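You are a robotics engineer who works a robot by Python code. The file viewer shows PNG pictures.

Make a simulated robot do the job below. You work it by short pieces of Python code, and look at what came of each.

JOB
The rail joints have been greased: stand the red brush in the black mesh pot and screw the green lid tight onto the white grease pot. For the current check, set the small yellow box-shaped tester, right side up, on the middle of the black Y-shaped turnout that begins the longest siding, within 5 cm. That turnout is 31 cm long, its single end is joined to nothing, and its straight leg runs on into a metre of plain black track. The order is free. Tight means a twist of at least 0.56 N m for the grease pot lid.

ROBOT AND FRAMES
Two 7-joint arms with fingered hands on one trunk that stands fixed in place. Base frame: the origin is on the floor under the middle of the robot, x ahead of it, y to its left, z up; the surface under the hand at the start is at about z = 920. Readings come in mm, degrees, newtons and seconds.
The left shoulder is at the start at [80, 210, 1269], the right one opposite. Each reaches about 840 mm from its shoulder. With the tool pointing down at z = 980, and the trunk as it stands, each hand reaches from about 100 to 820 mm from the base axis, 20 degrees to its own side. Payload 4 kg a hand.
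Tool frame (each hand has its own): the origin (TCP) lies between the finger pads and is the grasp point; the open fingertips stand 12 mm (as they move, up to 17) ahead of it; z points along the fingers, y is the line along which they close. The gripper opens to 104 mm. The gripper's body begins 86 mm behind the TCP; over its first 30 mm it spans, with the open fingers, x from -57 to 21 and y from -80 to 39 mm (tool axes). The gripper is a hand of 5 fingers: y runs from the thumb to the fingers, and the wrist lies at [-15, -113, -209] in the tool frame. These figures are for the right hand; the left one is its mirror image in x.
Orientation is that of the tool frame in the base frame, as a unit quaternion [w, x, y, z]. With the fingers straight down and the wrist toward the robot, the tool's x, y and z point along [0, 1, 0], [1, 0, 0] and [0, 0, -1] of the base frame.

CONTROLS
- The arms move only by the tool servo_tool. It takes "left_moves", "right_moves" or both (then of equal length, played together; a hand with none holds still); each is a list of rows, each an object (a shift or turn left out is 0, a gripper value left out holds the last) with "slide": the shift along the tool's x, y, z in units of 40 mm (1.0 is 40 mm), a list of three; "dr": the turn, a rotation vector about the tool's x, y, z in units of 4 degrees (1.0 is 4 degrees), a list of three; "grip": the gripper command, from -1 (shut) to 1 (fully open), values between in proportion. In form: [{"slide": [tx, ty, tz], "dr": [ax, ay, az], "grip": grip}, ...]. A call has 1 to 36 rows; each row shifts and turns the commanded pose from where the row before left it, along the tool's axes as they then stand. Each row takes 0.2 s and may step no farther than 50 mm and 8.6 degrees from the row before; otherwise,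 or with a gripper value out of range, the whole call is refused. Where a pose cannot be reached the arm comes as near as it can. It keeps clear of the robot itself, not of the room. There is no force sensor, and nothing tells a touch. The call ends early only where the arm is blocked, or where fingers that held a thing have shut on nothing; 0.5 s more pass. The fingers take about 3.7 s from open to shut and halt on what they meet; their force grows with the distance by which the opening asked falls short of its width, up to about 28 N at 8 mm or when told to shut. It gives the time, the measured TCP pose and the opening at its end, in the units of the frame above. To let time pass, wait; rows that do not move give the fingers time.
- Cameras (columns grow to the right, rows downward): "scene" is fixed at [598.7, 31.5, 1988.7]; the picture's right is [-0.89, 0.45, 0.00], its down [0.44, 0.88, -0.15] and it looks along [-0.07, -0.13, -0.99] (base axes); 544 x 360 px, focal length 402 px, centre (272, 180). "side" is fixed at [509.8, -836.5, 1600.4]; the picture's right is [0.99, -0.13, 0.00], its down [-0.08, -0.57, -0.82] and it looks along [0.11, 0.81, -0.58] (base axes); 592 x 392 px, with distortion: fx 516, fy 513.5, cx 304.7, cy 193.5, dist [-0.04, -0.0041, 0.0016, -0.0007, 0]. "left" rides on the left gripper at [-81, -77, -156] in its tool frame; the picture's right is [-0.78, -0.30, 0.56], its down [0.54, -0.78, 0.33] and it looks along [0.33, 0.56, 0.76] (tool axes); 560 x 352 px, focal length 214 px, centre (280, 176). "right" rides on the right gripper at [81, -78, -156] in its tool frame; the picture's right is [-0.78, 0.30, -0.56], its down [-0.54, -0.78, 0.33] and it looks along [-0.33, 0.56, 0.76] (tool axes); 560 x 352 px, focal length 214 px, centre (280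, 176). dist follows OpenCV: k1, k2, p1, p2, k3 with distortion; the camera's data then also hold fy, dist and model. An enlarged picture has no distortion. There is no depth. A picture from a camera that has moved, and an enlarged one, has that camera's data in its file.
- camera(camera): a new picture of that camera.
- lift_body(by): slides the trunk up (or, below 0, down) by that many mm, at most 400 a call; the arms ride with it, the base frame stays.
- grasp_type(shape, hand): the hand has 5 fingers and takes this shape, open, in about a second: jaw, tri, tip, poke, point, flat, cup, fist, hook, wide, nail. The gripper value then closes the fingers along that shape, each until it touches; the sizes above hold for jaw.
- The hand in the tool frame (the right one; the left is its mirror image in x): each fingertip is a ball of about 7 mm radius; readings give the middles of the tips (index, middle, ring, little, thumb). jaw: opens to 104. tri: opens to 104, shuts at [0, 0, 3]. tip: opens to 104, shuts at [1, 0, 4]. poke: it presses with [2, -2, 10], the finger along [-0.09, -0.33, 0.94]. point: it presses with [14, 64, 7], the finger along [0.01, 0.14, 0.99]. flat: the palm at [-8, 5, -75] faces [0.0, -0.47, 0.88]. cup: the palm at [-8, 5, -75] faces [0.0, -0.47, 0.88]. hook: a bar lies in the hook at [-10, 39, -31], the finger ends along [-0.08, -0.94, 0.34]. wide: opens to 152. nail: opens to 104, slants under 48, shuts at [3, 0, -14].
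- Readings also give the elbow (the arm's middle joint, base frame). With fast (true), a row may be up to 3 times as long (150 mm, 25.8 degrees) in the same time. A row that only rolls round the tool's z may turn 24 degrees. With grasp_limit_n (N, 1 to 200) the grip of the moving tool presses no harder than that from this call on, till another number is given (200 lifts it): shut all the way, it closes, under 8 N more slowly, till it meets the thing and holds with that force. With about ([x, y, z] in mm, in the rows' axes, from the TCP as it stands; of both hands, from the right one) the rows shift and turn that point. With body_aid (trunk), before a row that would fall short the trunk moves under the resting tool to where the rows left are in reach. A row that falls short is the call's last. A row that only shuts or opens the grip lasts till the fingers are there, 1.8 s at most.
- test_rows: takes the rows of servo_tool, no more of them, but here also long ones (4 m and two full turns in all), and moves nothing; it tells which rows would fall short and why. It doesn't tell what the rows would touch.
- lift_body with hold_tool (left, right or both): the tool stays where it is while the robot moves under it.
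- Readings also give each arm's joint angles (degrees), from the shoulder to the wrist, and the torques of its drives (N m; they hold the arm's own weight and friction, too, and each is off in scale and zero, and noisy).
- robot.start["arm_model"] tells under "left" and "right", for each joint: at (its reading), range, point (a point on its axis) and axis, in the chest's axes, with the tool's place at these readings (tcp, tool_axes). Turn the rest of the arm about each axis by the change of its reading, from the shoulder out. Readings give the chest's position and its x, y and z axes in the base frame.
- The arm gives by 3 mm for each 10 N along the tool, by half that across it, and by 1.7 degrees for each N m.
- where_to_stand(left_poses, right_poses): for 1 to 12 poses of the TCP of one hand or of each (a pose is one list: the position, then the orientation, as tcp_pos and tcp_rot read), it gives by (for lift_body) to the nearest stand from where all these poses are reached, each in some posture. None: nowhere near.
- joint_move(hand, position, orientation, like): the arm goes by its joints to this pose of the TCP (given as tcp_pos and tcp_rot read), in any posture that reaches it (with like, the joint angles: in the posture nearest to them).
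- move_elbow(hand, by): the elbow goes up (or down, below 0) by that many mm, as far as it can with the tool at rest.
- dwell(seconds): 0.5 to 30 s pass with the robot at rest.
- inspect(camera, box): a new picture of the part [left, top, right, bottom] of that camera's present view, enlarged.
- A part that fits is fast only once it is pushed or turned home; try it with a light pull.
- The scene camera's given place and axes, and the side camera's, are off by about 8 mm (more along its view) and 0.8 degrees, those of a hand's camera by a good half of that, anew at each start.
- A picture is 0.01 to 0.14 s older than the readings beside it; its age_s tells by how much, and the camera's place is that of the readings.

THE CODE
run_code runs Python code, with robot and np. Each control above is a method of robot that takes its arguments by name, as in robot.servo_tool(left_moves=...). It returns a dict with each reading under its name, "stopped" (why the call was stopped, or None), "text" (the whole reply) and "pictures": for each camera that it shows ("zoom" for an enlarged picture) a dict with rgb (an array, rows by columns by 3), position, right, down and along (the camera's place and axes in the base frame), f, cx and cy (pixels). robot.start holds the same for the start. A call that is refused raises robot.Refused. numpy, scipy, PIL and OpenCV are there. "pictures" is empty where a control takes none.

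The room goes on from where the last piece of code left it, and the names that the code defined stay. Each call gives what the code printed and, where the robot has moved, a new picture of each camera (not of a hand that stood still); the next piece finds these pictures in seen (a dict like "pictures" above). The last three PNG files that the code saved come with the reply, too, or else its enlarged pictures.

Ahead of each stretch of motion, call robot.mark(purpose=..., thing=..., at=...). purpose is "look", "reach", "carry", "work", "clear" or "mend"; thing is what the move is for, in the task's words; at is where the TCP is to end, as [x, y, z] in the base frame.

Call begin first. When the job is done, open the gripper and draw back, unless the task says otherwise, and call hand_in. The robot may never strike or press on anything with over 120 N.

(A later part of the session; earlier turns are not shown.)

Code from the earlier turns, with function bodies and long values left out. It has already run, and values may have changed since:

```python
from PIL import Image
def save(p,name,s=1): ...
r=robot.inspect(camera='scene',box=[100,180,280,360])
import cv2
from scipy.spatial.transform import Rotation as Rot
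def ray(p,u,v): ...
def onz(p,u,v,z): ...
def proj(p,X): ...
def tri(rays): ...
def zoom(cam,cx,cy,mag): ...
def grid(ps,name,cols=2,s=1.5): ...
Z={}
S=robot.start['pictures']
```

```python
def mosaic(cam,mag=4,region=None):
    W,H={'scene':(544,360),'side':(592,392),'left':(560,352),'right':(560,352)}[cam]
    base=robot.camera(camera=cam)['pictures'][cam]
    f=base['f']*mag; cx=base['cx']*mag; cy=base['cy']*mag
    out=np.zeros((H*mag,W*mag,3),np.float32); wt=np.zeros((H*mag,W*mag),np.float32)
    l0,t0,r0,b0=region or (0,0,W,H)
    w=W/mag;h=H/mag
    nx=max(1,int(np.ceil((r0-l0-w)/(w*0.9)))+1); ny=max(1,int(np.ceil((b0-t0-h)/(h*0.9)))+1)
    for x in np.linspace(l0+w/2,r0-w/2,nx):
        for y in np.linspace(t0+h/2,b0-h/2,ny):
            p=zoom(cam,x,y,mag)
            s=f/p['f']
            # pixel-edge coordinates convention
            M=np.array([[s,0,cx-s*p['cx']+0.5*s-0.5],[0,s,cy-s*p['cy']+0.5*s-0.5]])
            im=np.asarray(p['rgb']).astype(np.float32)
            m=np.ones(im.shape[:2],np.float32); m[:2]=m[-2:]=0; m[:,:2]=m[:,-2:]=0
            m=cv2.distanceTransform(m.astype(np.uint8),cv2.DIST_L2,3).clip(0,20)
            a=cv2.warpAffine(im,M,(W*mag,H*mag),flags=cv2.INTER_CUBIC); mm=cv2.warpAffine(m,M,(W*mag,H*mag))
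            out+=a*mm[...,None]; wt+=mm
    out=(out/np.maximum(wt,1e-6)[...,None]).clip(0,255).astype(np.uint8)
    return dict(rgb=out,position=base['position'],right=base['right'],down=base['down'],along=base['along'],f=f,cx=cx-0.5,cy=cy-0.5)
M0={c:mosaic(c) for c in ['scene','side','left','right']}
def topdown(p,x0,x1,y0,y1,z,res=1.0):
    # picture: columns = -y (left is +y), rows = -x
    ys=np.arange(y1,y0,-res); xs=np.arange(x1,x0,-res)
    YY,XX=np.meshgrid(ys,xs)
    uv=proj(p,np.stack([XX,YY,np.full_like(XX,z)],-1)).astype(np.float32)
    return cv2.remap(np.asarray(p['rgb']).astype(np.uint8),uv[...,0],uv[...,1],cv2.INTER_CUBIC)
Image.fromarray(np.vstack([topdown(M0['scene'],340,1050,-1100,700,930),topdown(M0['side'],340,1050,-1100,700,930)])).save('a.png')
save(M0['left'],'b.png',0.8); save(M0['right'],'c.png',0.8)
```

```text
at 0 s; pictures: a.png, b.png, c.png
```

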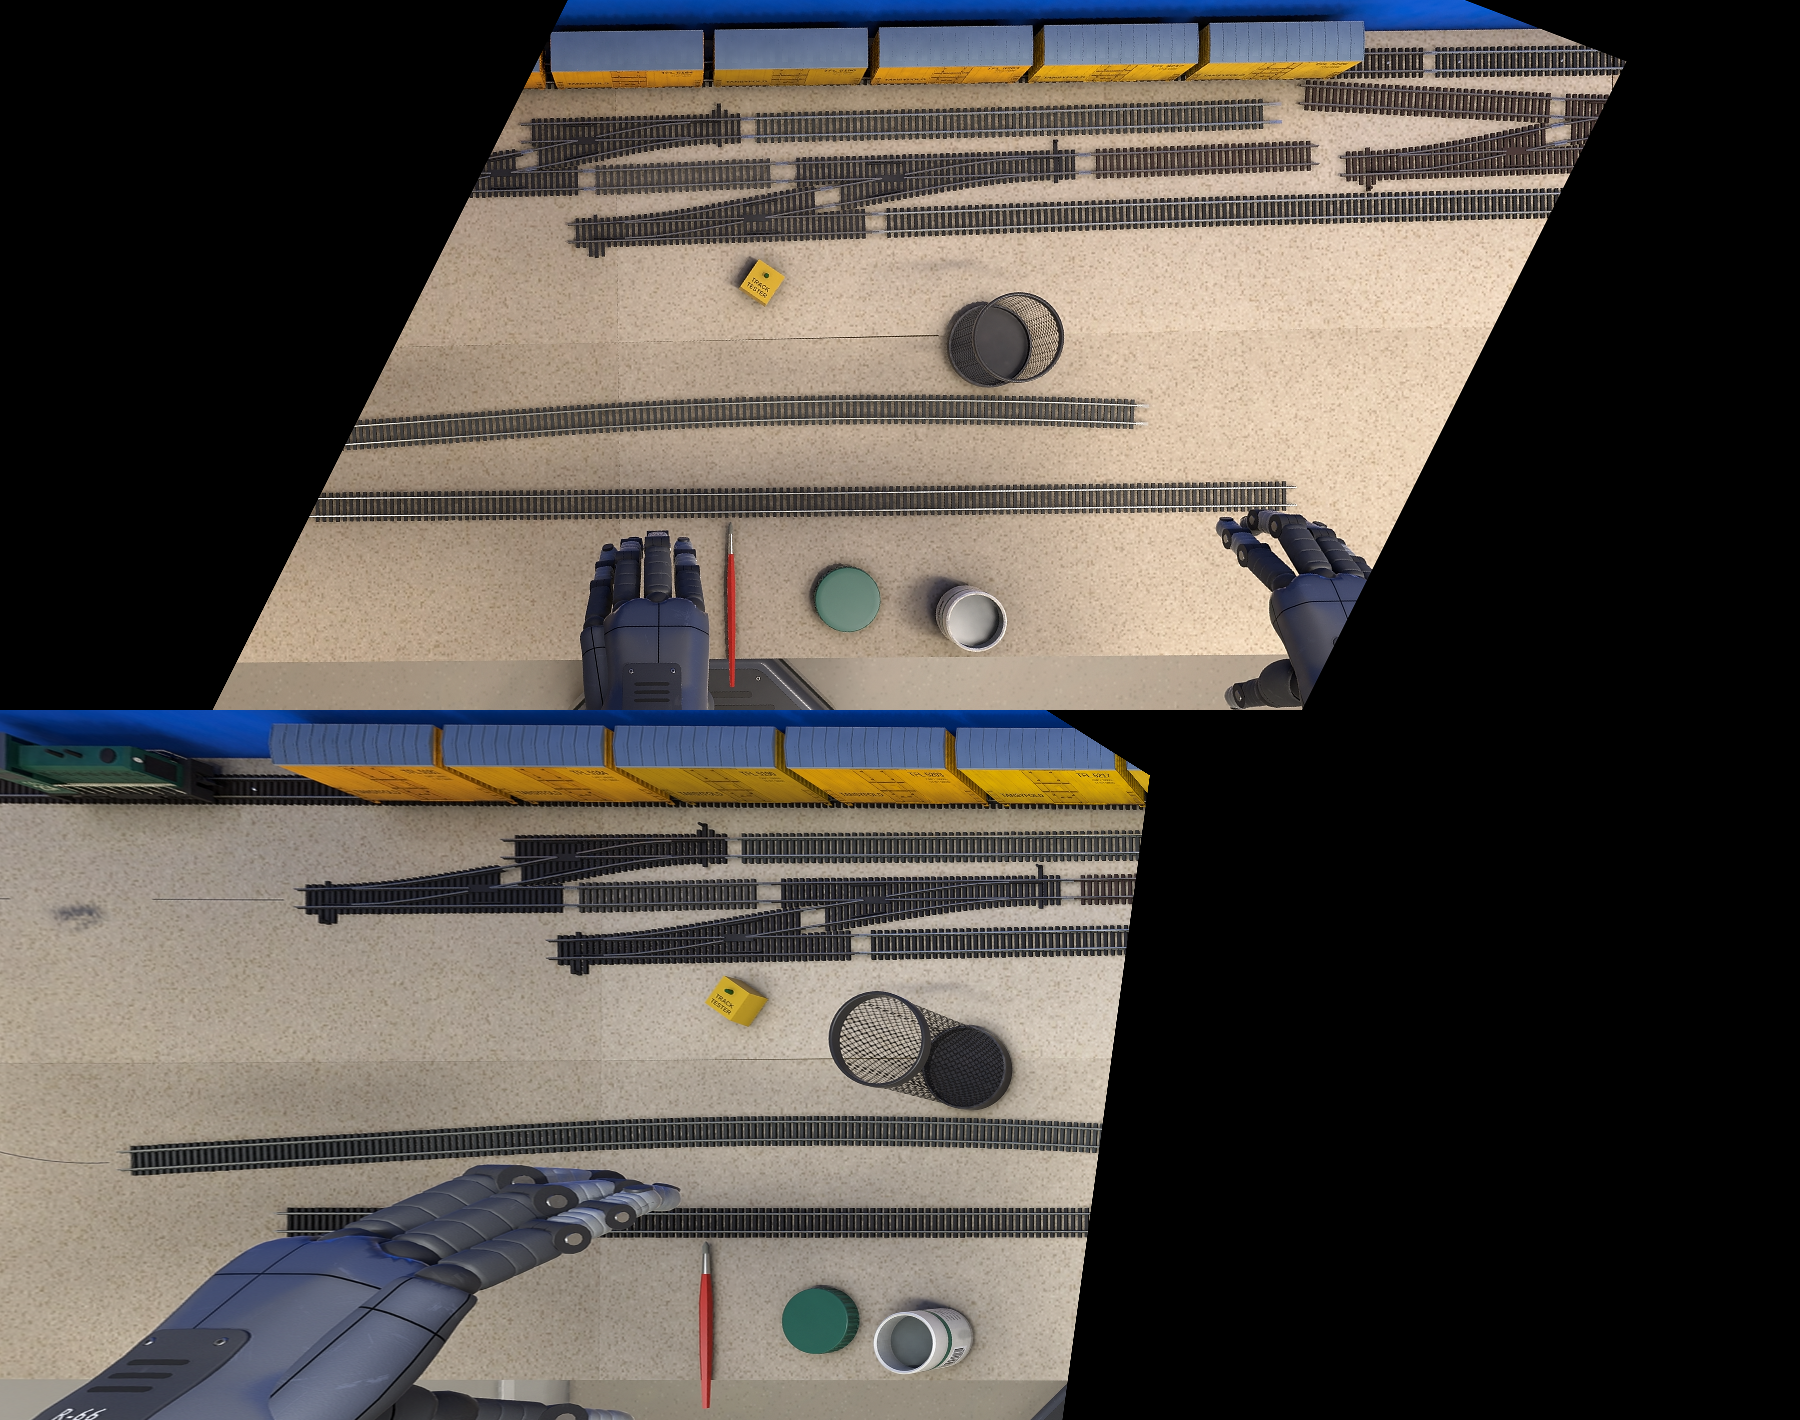

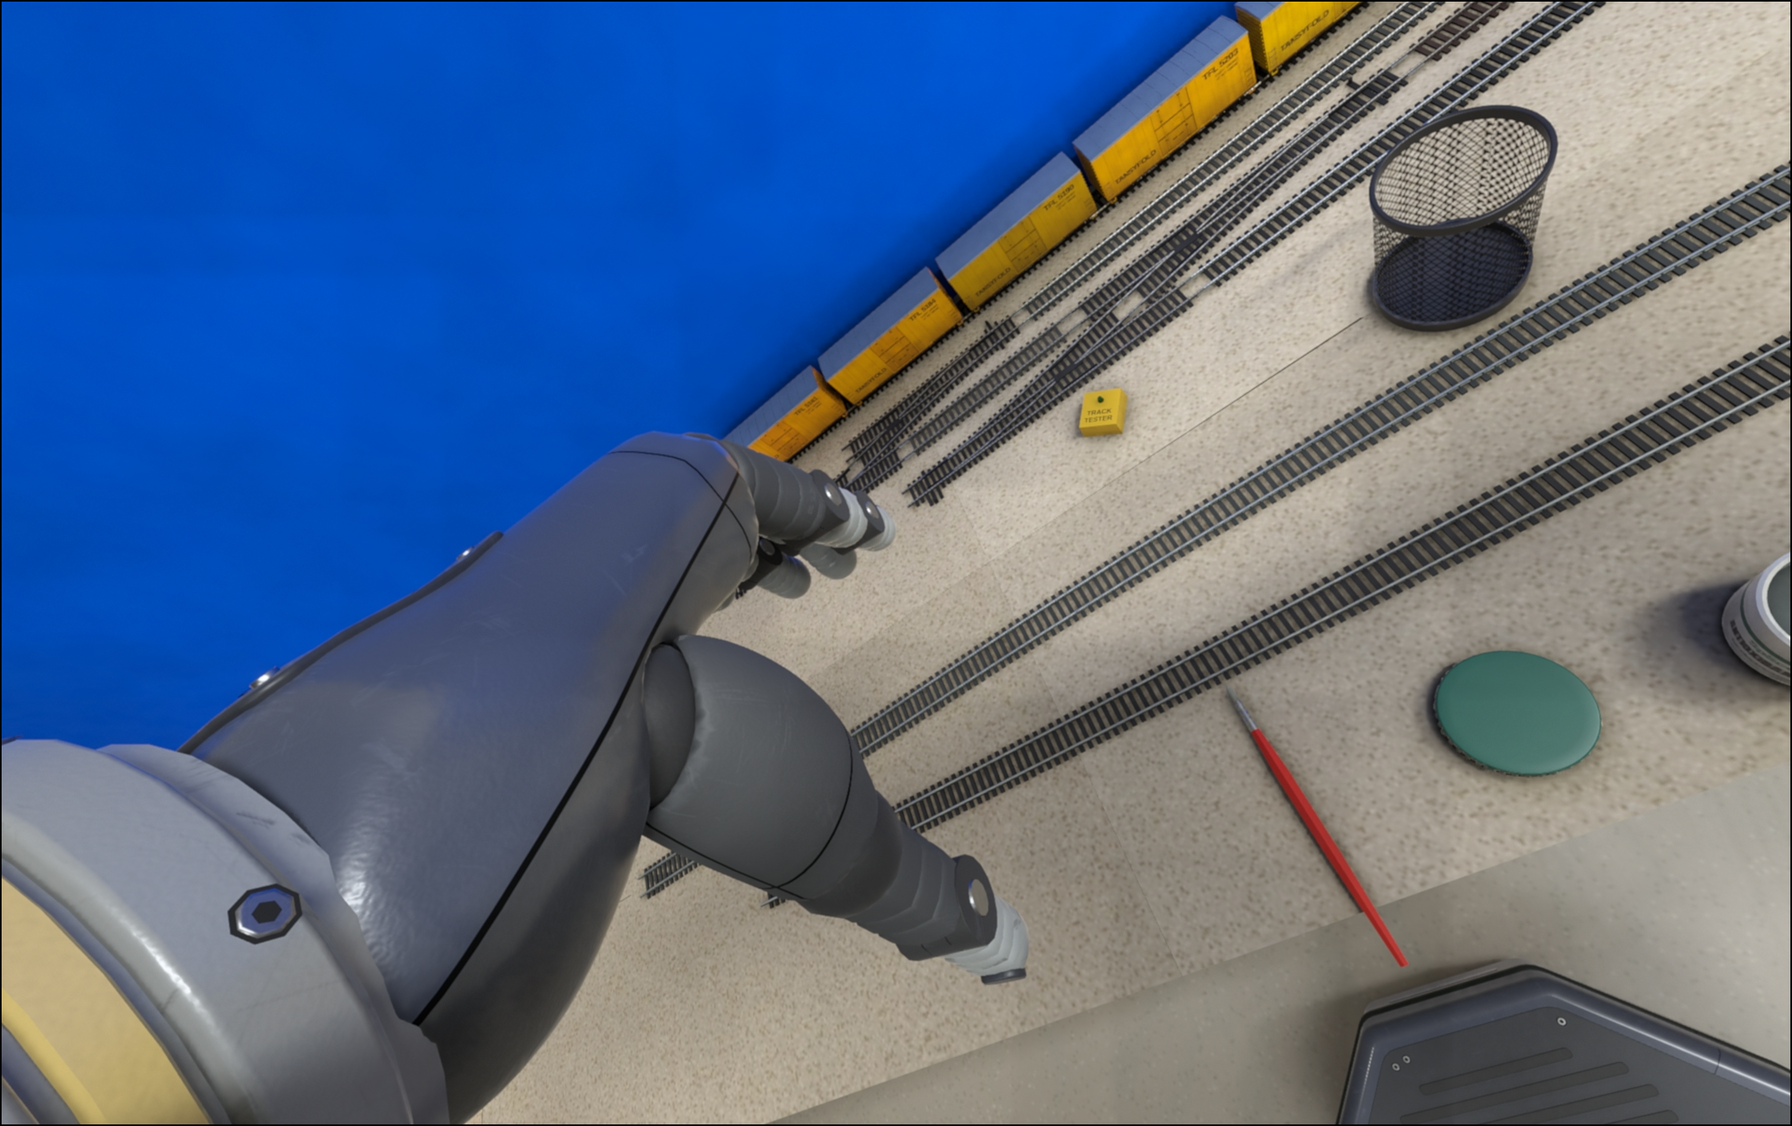

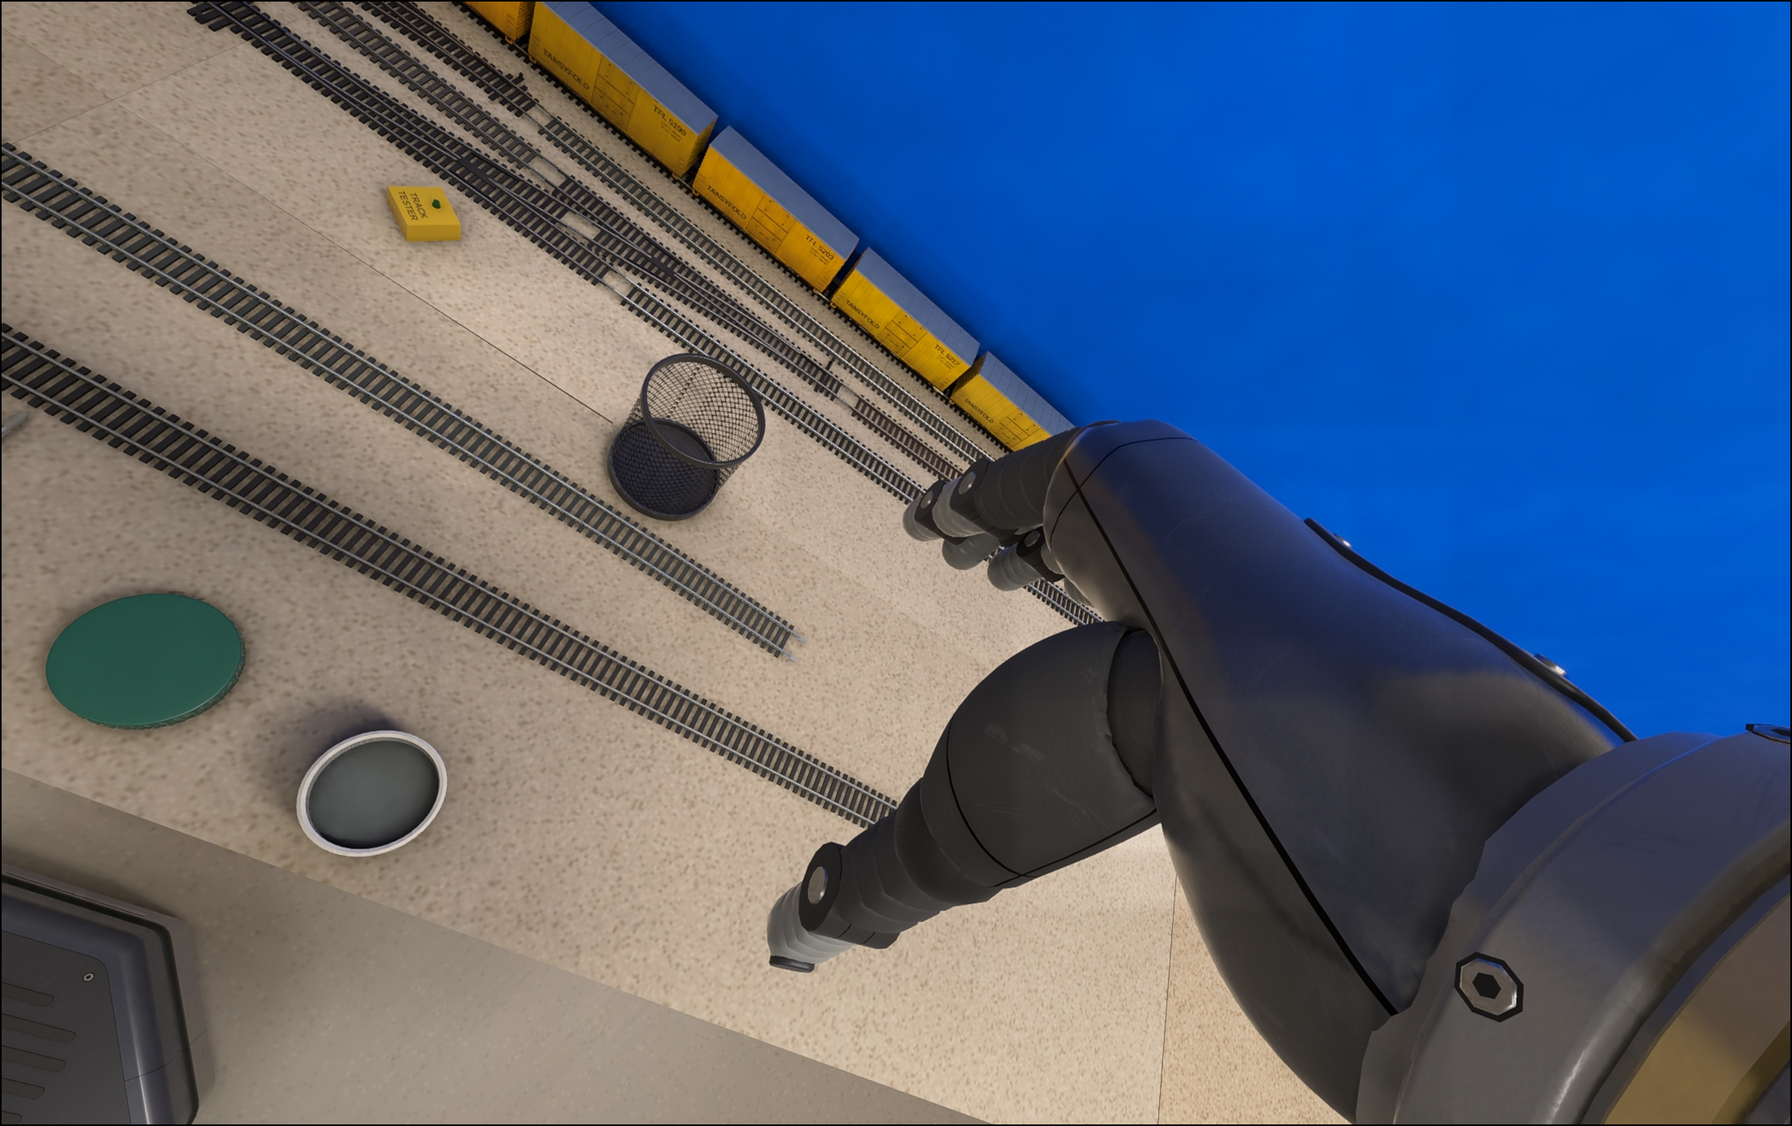

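```python
from scipy.optimize import least_squares
CAMS=['scene','side','left','right']
corr={c:np.zeros(6) for c in CAMS}; Htab=935.
def Rof(p):
    R=np.stack([p['right'],p['down'],p['along']],1).astype(float)
    U,_,Vt=np.linalg.svd(R); return U@Vt
def fix(p,cam,c=None):
    c=corr[cam] if c is None else c
    R=Rof(p); R2=R@Rot.from_rotvec(np.radians(c[3:])).as_matrix()
    q=dict(p); q['position']=np.array(p['position'],float)+R@c[:3]
    q['right'],q['down'],q['along']=R2[:,0],R2[:,1],R2[:,2]
    return q
def onzv(p,uv,z):
    uv=np.asarray(uv,float)
    x=(uv[...,0]-p['cx'])/p['f']; y=(uv[...,1]-p['cy'])/p['f']
    d=np.array(p['along'])+x[...,None]*np.array(p['right'])+y[...,None]*np.array(p['down'])
    return np.array(p['position'])+d*((z-p['position'][2])/d[...,2])[...,None]
BX=(380,1000,-800,500)
def prep(p,res=1.0):
    t=topdown(p,*BX,Htab,res)
    ys=np.arange(BX[3],BX[2],-res); xs=np.arange(BX[1],BX[0],-res)
    YY,XX=np.meshgrid(ys,xs)
    front=((np.stack([XX,YY,np.full_like(XX,Htab)],-1)-p['position'])@p['along'])>10
    g=cv2.cvtColor(t,cv2.COLOR_RGB2GRAY).astype(np.float32)
    tb=cv2.GaussianBlur(t,(0,0),1.5).astype(np.float32)
    m=(tb.min(2)>85)&(tb[...,0]>=tb[...,2]-5)&((tb.max(2)-tb.min(2))<75)&front
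    hp=cv2.GaussianBlur(g,(0,0),0.9)-cv2.GaussianBlur(g,(0,0),4)
    return hp,m
def match(va,vb,search=30,half=20,step=25,thr=0.5):
    pa=fix(va['p'],va['cam']); pb=fix(vb['p'],vb['cam'])
    A,mA=prep(pa);B,mB=prep(pb)
    out=[]
    for r in range(half+2,A.shape[0]-half-2,step):
        for c in range(half+2,A.shape[1]-half-2,step):
            if mA[r-half-2:r+half+3,c-half-2:c+half+3].mean()<0.995: continue
            r0=max(0,r-half-search);c0=max(0,c-half-search)
            Bs=B[r0:r+half+search+1,c0:c+half+search+1]
            if mB[r0:r+half+search+1,c0:c+half+search+1].mean()<0.2: continue
            res=cv2.matchTemplate(Bs,A[r-half:r+half+1,c-half:c+half+1],cv2.TM_CCOEFF_NORMED)
            _,mx,_,(j,i)=cv2.minMaxLoc(res)
            if mx<thr or i in(0,res.shape[0]-1) or j in (0,res.shape[1]-1): continue
            di=0.5*(res[i-1,j]-res[i+1,j])/(res[i-1,j]-2*mx+res[i+1,j]); dj=0.5*(res[i,j-1]-res[i,j+1])/(res[i,j-1]-2*mx+res[i,j+1])
            rb=r0+i+half;cb=c0+j+half
            if mB[rb-half:rb+half+1,cb-half:cb+half+1].mean()<0.99: continue
            Xa=[BX[1]-r,BX[3]-c,Htab]; Xb=[BX[1]-rb-di,BX[3]-cb-dj,Htab]
            out.append(np.r_[proj(pa,Xa),proj(pb,Xb),mx])
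    return np.array(out).reshape(-1,5)
views={c:dict(cam=c,p=M0[c]) for c in CAMS}
pairs={}
for a,b in [('scene','side'),('scene','left'),('scene','right'),('left','right'),('side','right'),('side','left')]:
    pairs[(a,b)]=match(views[a],views[b]); print(a,b,len(pairs[(a,b)]))
extra=[]  # (view, uv, X known, sigma mm)
def solve(verbose=True):
    global Htab
    def unpack(x): return {c:x[6*i:6*i+6] for i,c in enumerate(CAMS)},x[24]
    def f(x,parts=False):
        cs,h=unpack(x); out=[];P={}
        fx={k:fix(v['p'],v['cam'],cs[v['cam']]) for k,v in views.items()}
        for (a,b),m in pairs.items():
            if len(m)<4: continue
            d=(onzv(fx[a],m[:,:2],h)-onzv(fx[b],m[:,2:4],h))[:,:2]
            P[(a,b)]=d
            n=np.linalg.norm(d,axis=1,keepdims=True)
            out.append((d/np.sqrt(1+n/1.0)/0.3*min(1,np.sqrt(30/len(m)))).ravel())
        for k,uv,X,s in extra:
            o,d=ray(fx[k],*uv); e=(X-o)-d*((X-o)@d); out.append(e/s); P[(k,tuple(np.round(X)))]=e[None]
        for c in CAMS:
            k=1 if c in('scene','side') else 0.55
            out.append(cs[c]/(k*np.array([5,5,8,0.5,0.5,0.5])))
        out.append([(h-925)/30])
        return P if parts else np.concatenate(out)
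    x0=np.r_[np.concatenate([corr[c] for c in CAMS]),Htab]
    s=least_squares(f,x0)
    cs,h=unpack(s.x); cov=np.linalg.inv(s.jac.T@s.jac); sd=np.sqrt(np.diag(cov))
    for c in CAMS: corr[c]=cs[c].copy()
    Htab=h
    if verbose:
        for i,c in enumerate(CAMS): print(c,np.round(cs[c],2),np.round(sd[6*i:6*i+6],2))
        print('H',h,sd[24])
        for k,d in f(s.x,True).items(): print(k,len(d),np.round(np.median(np.linalg.norm(d,axis=1)),2),np.round(np.median(d,0),2))
solve()
for k in list(pairs): pairs[k]=match(views[k[0]],views[k[1]],search=5)
solve()
```

```text
scene side 117
scene left 106
scene right 157
left right 79
side right 62
side left 99
scene [ 2.88  1.05 14.47 -0.2   0.98  0.45] [2.3  2.46 4.55 0.06 0.07 0.15]
side [-7.41 -0.36 14.59 -0.23  0.03 -0.21] [2.76 2.7  4.7  0.02 0.13 0.09]
left [-1.01 -2.18 -0.91  0.11 -0.16 -0.44] [1.94 1.95 2.4  0.09 0.06 0.12]
right [ 2.18 -0.19  0.8  -0.26 -0.21 -0.11] [1.91 1.86 2.33 0.1  0.06 0.12]
H 931.6067413143348 4.321283161331752
('scene', 'side') 117 0.07 [-0.  0.]
('scene', 'left') 106 0.09 [-0.01  0.  ]
('scene', 'right') 157 0.07 [-0.01  0.  ]
('left', 'right') 79 0.08 [0.   0.01]
('side', 'right') 62 0.07 [-0.   -0.03]
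('side', 'left') 99 0.08 [-0.01 -0.  ]
scene [ 1.96  4.22  5.28 -0.19  0.95  0.46] [2.28 2.45 4.56 0.05 0.07 0.15]
side [-4.54  3.55  4.68 -0.24  0.05 -0.21] [2.78 2.7  4.72 0.02 0.13 0.09]
left [-2.36 -0.46  0.16  0.14 -0.15 -0.44] [1.94 1.95 2.4  0.09 0.06 0.12]
right [ 2.7   1.14  1.74 -0.25 -0.17 -0.09] [1.91 1.86 2.33 0.1  0.06 0.12]
H 923.1236571272366 4.332745501113036
('scene', 'side') 110 0.04 [0.   0.01]
('scene', 'left') 136 0.03 [-0.    0.01]
('scene', 'right') 150 0.03 [0. 0.]
('left', 'right') 72 0.04 [0. 0.]
('side', 'right') 66 0.04 [ 0.   -0.01]
('side', 'left') 111 0.05 [-0.   -0.01]
at 0 s; pictures: none, as the robot has not moved
```

```python
solve()
st=robot.start
def Rq(q): return Rot.from_quat([q[1],q[2],q[3],q[0]]).as_matrix()
def qR(R):
    q=Rot.from_matrix(R).as_quat(); return [float(q[3]),float(q[0]),float(q[1]),float(q[2])]
def pose(r,h): return np.array(r[h+'_tcp_pos'],float),Rq(r[h+'_tcp_rot'])
def tips(r,h):
    p,R=pose(r,h); return p+np.array(r[h+'_fingertips'])@R.T
def crop(p,X,half=120,s=3,pts=(),rad=None,curves=()):
    c=proj(p,X); x0=int(c[0]-half);y0=int(c[1]-half)
    M=np.array([[s,0,-x0*s],[0,s,-y0*s]],float)
    im=cv2.warpAffine(np.asarray(p['rgb']).astype(np.uint8),M,(int(2*half*s),int(2*half*s)),flags=cv2.INTER_CUBIC)
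    for P in pts:
        u=(proj(p,P)-[x0,y0])*s
        cv2.circle(im,tuple(np.round(u).astype(int)),2,(255,0,0),-1)
        if rad:
            v=np.array(P)-p['position']; v/=np.linalg.norm(v); a=np.cross(v,[0.3,0.5,0.1]);a/=np.linalg.norm(a);b=np.cross(v,a)
            t=np.linspace(0,2*np.pi,40)[:,None]
            cv2.polylines(im,[np.round((proj(p,P+rad*(a*np.cos(t)+b*np.sin(t)))-[x0,y0])*s*8).astype(np.int32)],False,(0,255,0),1,cv2.LINE_AA,3)
    for C in curves:
        cv2.polylines(im,[np.round((proj(p,C)-[x0,y0])*s*8).astype(np.int32)],False,(255,0,255),1,cv2.LINE_AA,3)
    return im
F={c:fix(M0[c],c) for c in CAMS}
tl,tr=tips(st,'left'),tips(st,'right')
ims=[crop(F['scene'],tl[1],100,2,tl,7),crop(F['scene'],tr[1],100,2,tr,7),crop(F['scene'],tr[4],100,2,tr,7),crop(F['side'],tl[1],100,2,tl,7),crop(F['side'],tl[4],100,2,tl,7),crop(F['side'],tr[1],100,2,tr,7),crop(F['side'],tr[4],100,2,tr,7),crop(F['left'],tl[1],100,2,tl,7),crop(F['left'],tl[4],100,2,tl,7),crop(F['right'],tr[1],100,2,tr,7),crop(F['right'],tr[4],100,2,tr,7)]
grid(ims,'a.png',4,1)
```

```text
scene [ 1.96  4.22  5.28 -0.19  0.95  0.46] [2.28 2.45 4.56 0.05 0.07 0.15]
side [-4.54  3.55  4.68 -0.24  0.05 -0.21] [2.78 2.7  4.72 0.02 0.13 0.09]
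left [-2.36 -0.46  0.16  0.14 -0.15 -0.44] [1.94 1.95 2.4  0.09 0.06 0.12]
right [ 2.7   1.14  1.74 -0.25 -0.17 -0.09] [1.91 1.86 2.33 0.1  0.06 0.12]
H 923.1236503263713 4.3327473304069875
('scene', 'side') 110 0.04 [0.   0.01]
('scene', 'left') 136 0.03 [-0.    0.01]
('scene', 'right') 150 0.03 [0. 0.]
('left', 'right') 72 0.04 [0. 0.]
('side', 'right') 66 0.04 [ 0.   -0.01]
('side', 'left') 111 0.05 [-0.   -0.01]
at 0 s; pictures: a.png
```

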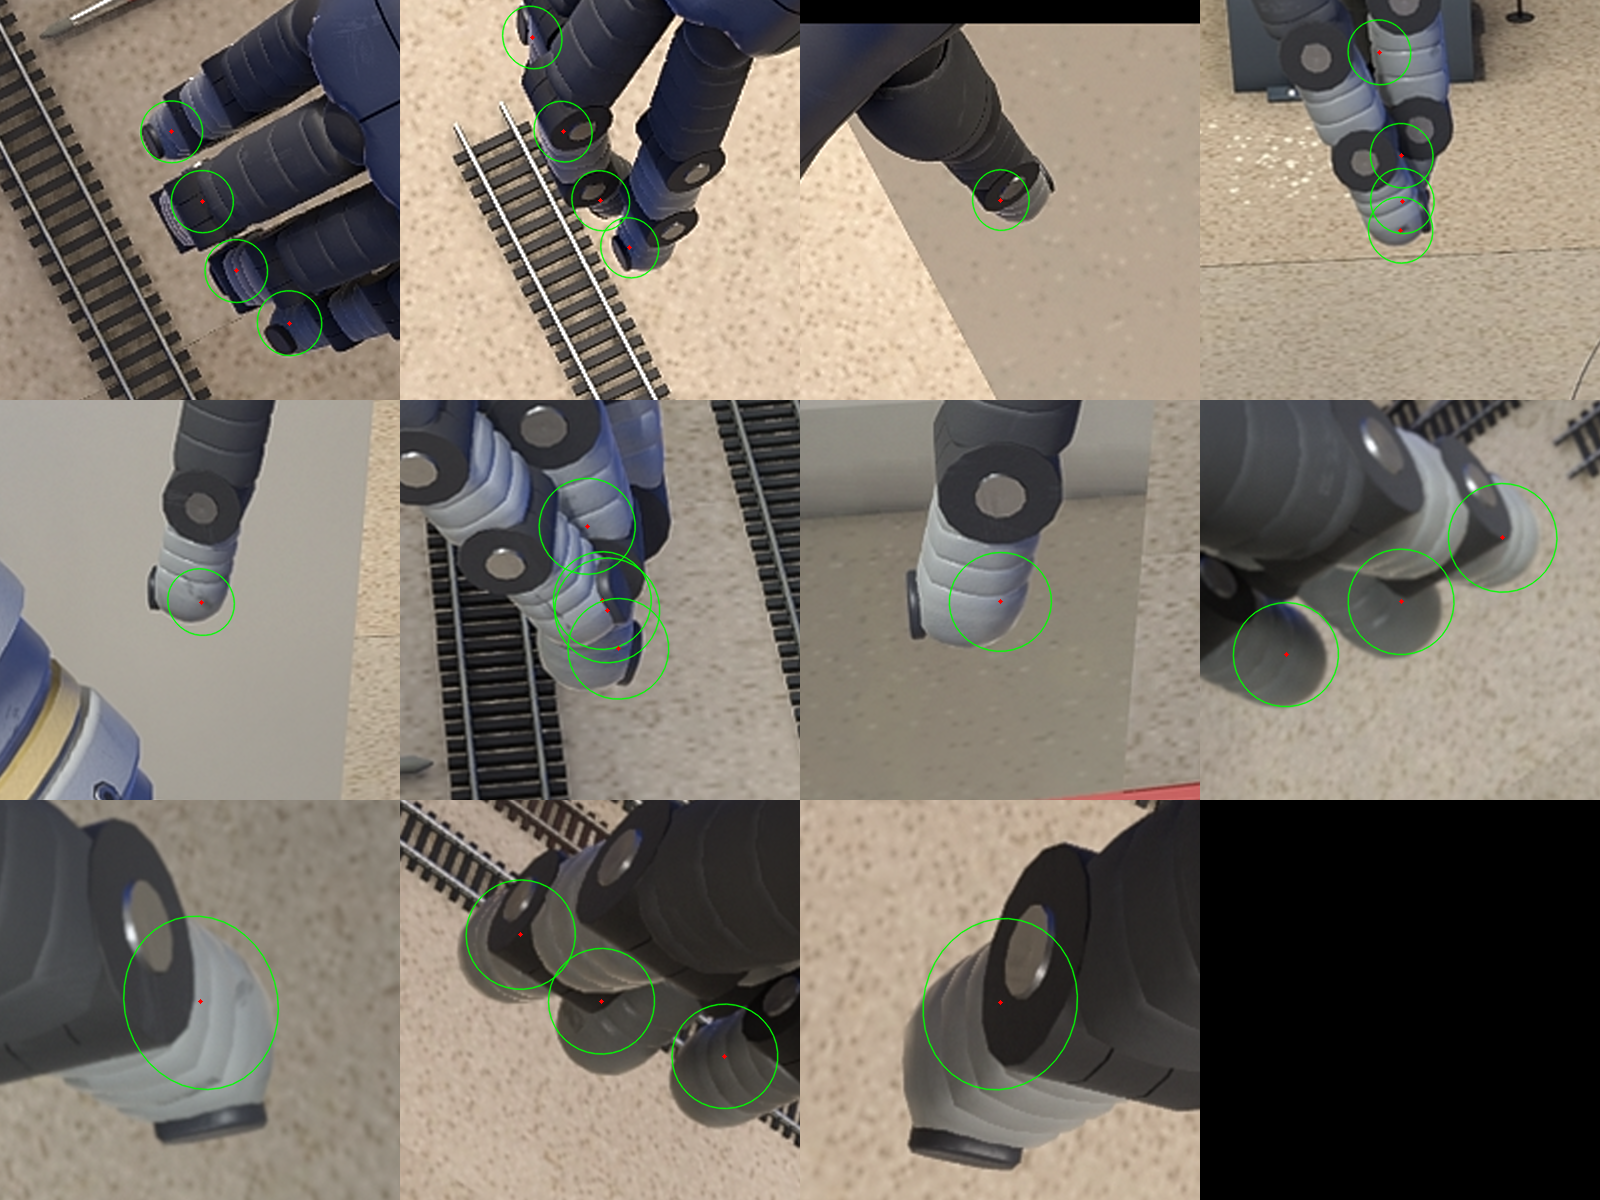

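```python
extra.clear()
for cam,X,off in [('side',tl[0],(-2,-17)),('side',tl[4],(-10,-12)),('side',tr[2],(-28,-5)),('side',tr[4],(-30,-4)),('scene',tr[0],(13,-5)),('scene',tr[4],(23,-7)),('scene',tl[0],(1,1)),
   ('left',tl[0],(-15,-4)),('left',tl[1],(-13,3)),('left',tl[2],(-12,0)),('left',tl[4],(-8,36)),('right',tr[0],(-7,12)),('right',tr[1],(9,20)),('right',tr[2],(0,18)),('right',tr[4],(-18,58))]:
    extra.append((cam,proj(F[cam],X)+np.array(off)/2,X,1.2))
solve()
F={c:fix(M0[c],c) for c in CAMS}
def cr(cam,X,half,s): 
    return crop(F[cam],np.array(X,float),half,s)
H=Htab
spec=[('scene',[430,-258,H+40],80,3),('side',[430,-258,H+25],120,2),('right',[430,-258,H+45],120,2),
      ('scene',[448,-135,H+10],80,3),('side',[448,-135,H+8],120,2),('right',[448,-135,H+10],150,1.6),('left',[448,-135,H+10],120,2)]
grid([cr(*s) for s in spec],'a.png',4,1)
for s in spec: print(s[0],(proj(F[s[0]],s[1])-s[2]).astype(int),s[3])
```

```text
scene [ 0.79  4.86  8.38 -0.19  0.9   0.13] [1.06 0.99 1.4  0.05 0.06 0.08]
side [ 1.65  4.68  7.34 -0.24 -0.22 -0.4 ] [1.06 0.61 1.43 0.02 0.07 0.05]
left [-0.63 -1.97  2.41 -0.04 -0.26 -0.69] [0.5  0.46 0.52 0.06 0.04 0.06]
right [ 3.29 -0.28  5.5  -0.08 -0.28 -0.35] [0.49 0.47 0.49 0.06 0.04 0.06]
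H 921.8389422180553 1.0292715075624261
('scene', 'side') 110 0.04 [0. 0.]
('scene', 'left') 136 0.03 [-0.  0.]
('scene', 'right') 150 0.03 [0.01 0.  ]
('left', 'right') 72 0.04 [ 0. -0.]
('side', 'right') 66 0.04 [-0.01 -0.01]
('side', 'left') 111 0.05 [-0.   -0.01]
('side', (np.float64(524.0), np.float64(33.0), np.float64(1251.0))) 1 1.92 [-1.09 -0.56 -1.48]
('side', (np.float64(407.0), np.float64(39.0), np.float64(1252.0))) 1 0.58 [ 0.48 -0.07 -0.32]
('side', (np.float64(538.0), np.float64(-380.0), np.float64(1243.0))) 1 0.51 [0.23 0.27 0.36]
('side', (np.float64(419.0), np.float64(-352.0), np.float64(1240.0))) 1 1.08 [0.31 0.65 0.8 ]
('scene', (np.float64(536.0), np.float64(-347.0), np.float64(1240.0))) 1 1.03 [-0.18 -0.9   0.48]
('scene', (np.float64(419.0), np.float64(-352.0), np.float64(1240.0))) 1 2.08 [ 1.8  -1.05  0.11]
('scene', (np.float64(524.0), np.float64(33.0), np.float64(1251.0))) 1 1.44 [-1.35  0.49  0.14]
('left', (np.float64(524.0), np.float64(33.0), np.float64(1251.0))) 1 1.31 [-1.04  0.19 -0.77]
('left', (np.float64(525.0), np.float64(50.0), np.float64(1251.0))) 1 0.35 [-0.26 -0.02 -0.23]
('left', (np.float64(526.0), np.float64(67.0), np.float64(1255.0))) 1 0.66 [-0.51  0.37 -0.18]
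('left', (np.float64(407.0), np.float64(39.0), np.float64(1252.0))) 1 1.19 [1.12 0.33 0.25]
('right', (np.float64(536.0), np.float64(-347.0), np.float64(1240.0))) 1 1.01 [-0.01 -0.92  0.41]
('right', (np.float64(537.0), np.float64(-362.0), np.float64(1238.0))) 1 1.08 [ 0.15  0.98 -0.42]
('right', (np.float64(538.0), np.float64(-380.0), np.float64(1243.0))) 1 0.47 [ 0.15 -0.29  0.34]
('right', (np.float64(419.0), np.float64(-352.0), np.float64(1240.0))) 1 1.26 [1.25 0.1  0.06]
scene [1012  359] 3
side [ 708 1150] 2
right [385 863] 2
scene [1071  544] 3
side [759 964] 2
right [ 68 659] 1.6
left [1767  746] 2
at 0 s; pictures: a.png
```

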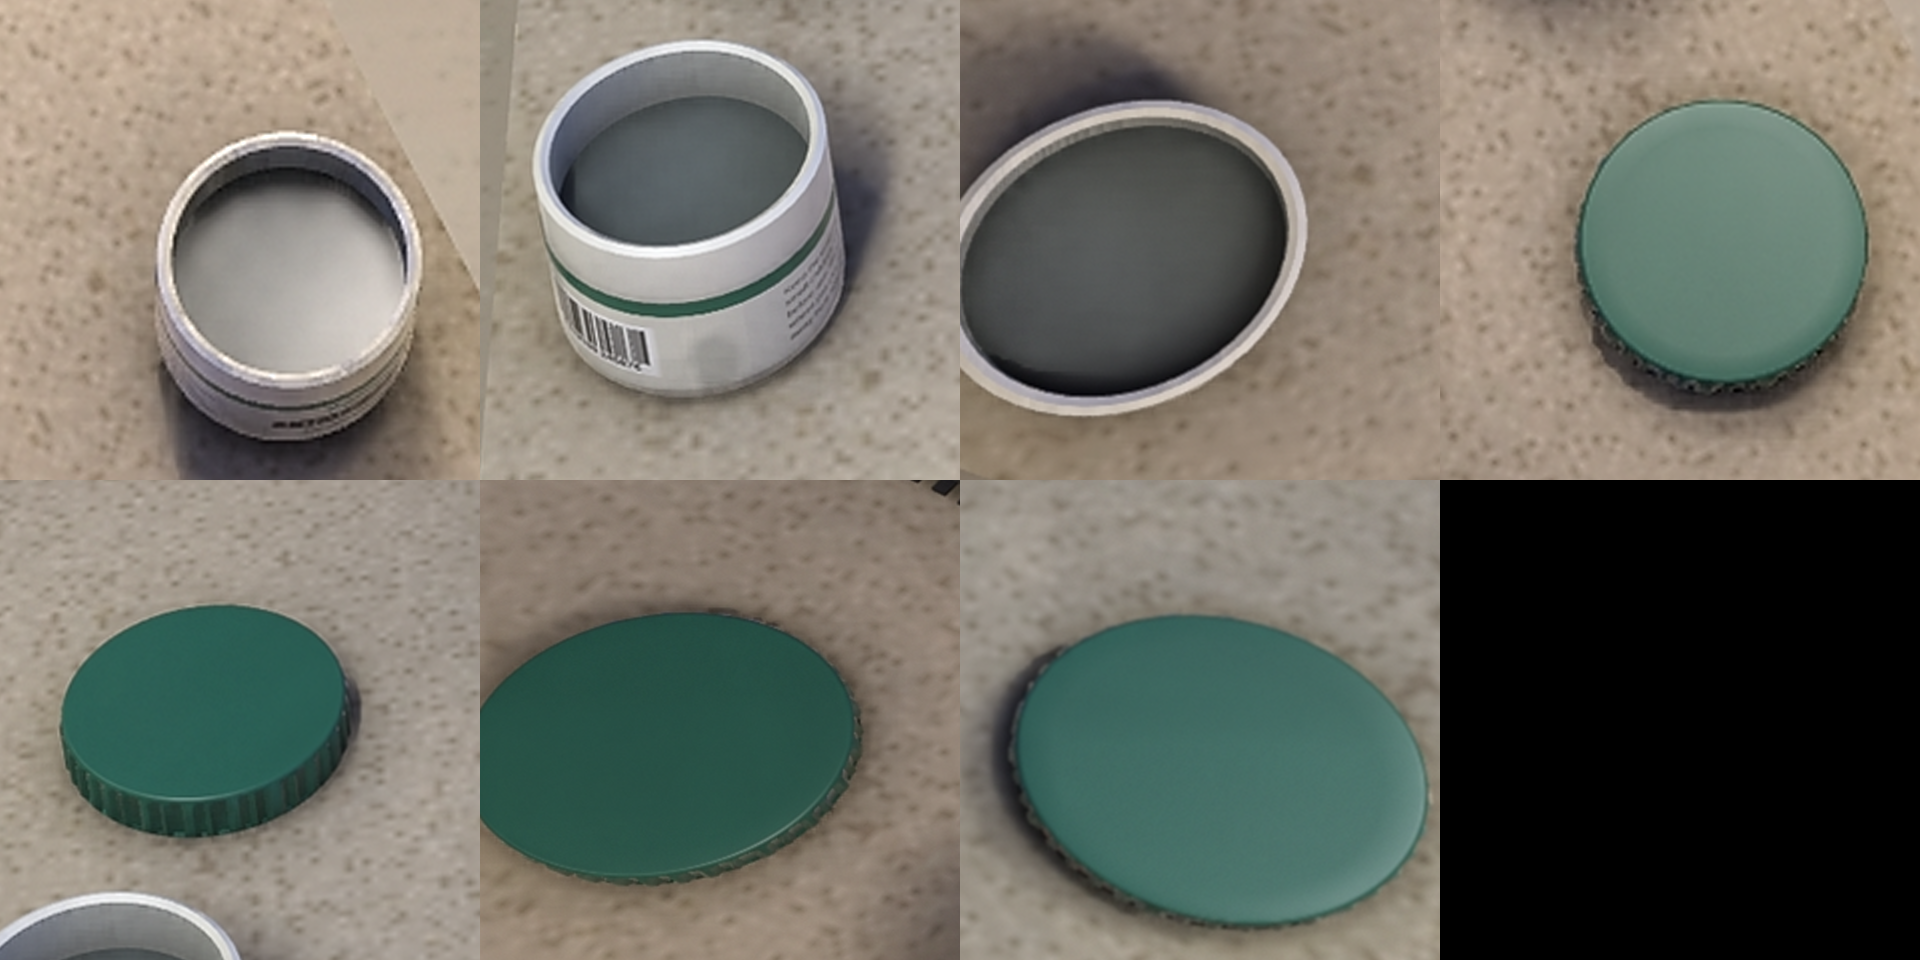

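```python
def uvs(k,pts,spec,cols=4,size=480):
    s=spec[k]; o=(proj(F[s[0]],s[1])-s[2]).astype(int)
    return F[s[0]],(np.array(pts,float)-[(k%cols)*size,(k//cols)*size])/s[3]+o
def fitcircle(obs,x0):
    def f(x): return np.concatenate([np.linalg.norm(onzv(p,uv,x[2])[:,:2]-x[:2],axis=1)-x[3] for p,uv in obs])
    s=least_squares(f,x0); return s.x,np.round(np.abs(s.fun).max(),2)
potc=fitcircle([uvs(0,[(288,131),(157,262),(422,258),(290,393)],spec),uvs(1,[(698,40),(534,165),(828,135),(665,259)],spec),uvs(2,[(1160,100),(1307,230),(1090,416)],spec)],[430,-260,970,30]);print('pot rim',potc)
lidc=fitcircle([uvs(3,[(1725,99),(1581,242),(1869,240),(1723,383)],spec),uvs(4,[(222,604),(62,722),(346,685),(185,802)],spec),uvs(5,[(690,613),(856,725),(640,879)],spec),uvs(6,[(1195,614),(1015,750),(1428,790),(1250,925)],spec)],[448,-140,935,32]);print('lid',lidc)
def circ(c,z,r):
    t=np.linspace(0,2*np.pi,80); return np.stack([c[0]+r*np.cos(t),c[1]+r*np.sin(t),np.full_like(t,z)],1)
pc=potc[0];lc=lidc[0]
grid([crop(F['side'],pc[:3]-[0,0,20],110,4,curves=[circ(pc,pc[2],pc[3]),circ(pc,H,pc[3])]),crop(F['side'],lc[:3],110,4,curves=[circ(lc,lc[2],lc[3]),circ(lc,H,lc[3])])],'a.png',2,1)
spec2=[('scene',[765,-65,H+15],48,5),('side',[765,-65,H+10],60,4),('right',[765,-65,H+10],60,4),('left',[765,-65,H+10],48,5),
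       ('scene',[702,-295,H+60],120,2),('side',[702,-295,H+50],200,1.2),('right',[702,-295,H+50],150,1.6),('left',[702,-295,H+50],160,1.5)]
grid([cr(*s) for s in spec2],'b.png',4,1)
Image.fromarray(np.hstack([topdown(F[c],340,550,-65,-5,H+4,0.2) for c in ['scene','side','left']])).save('c.png')
```

```text
pot rim (array([ 423.4556196 , -248.34382158,  964.92503316,   29.16433772]), np.float64(0.53))
lid (array([ 439.64379804, -130.80056235,  933.16286981,   32.15782972]), np.float64(0.58))
at 0 s; pictures: a.png, b.png, c.png
```

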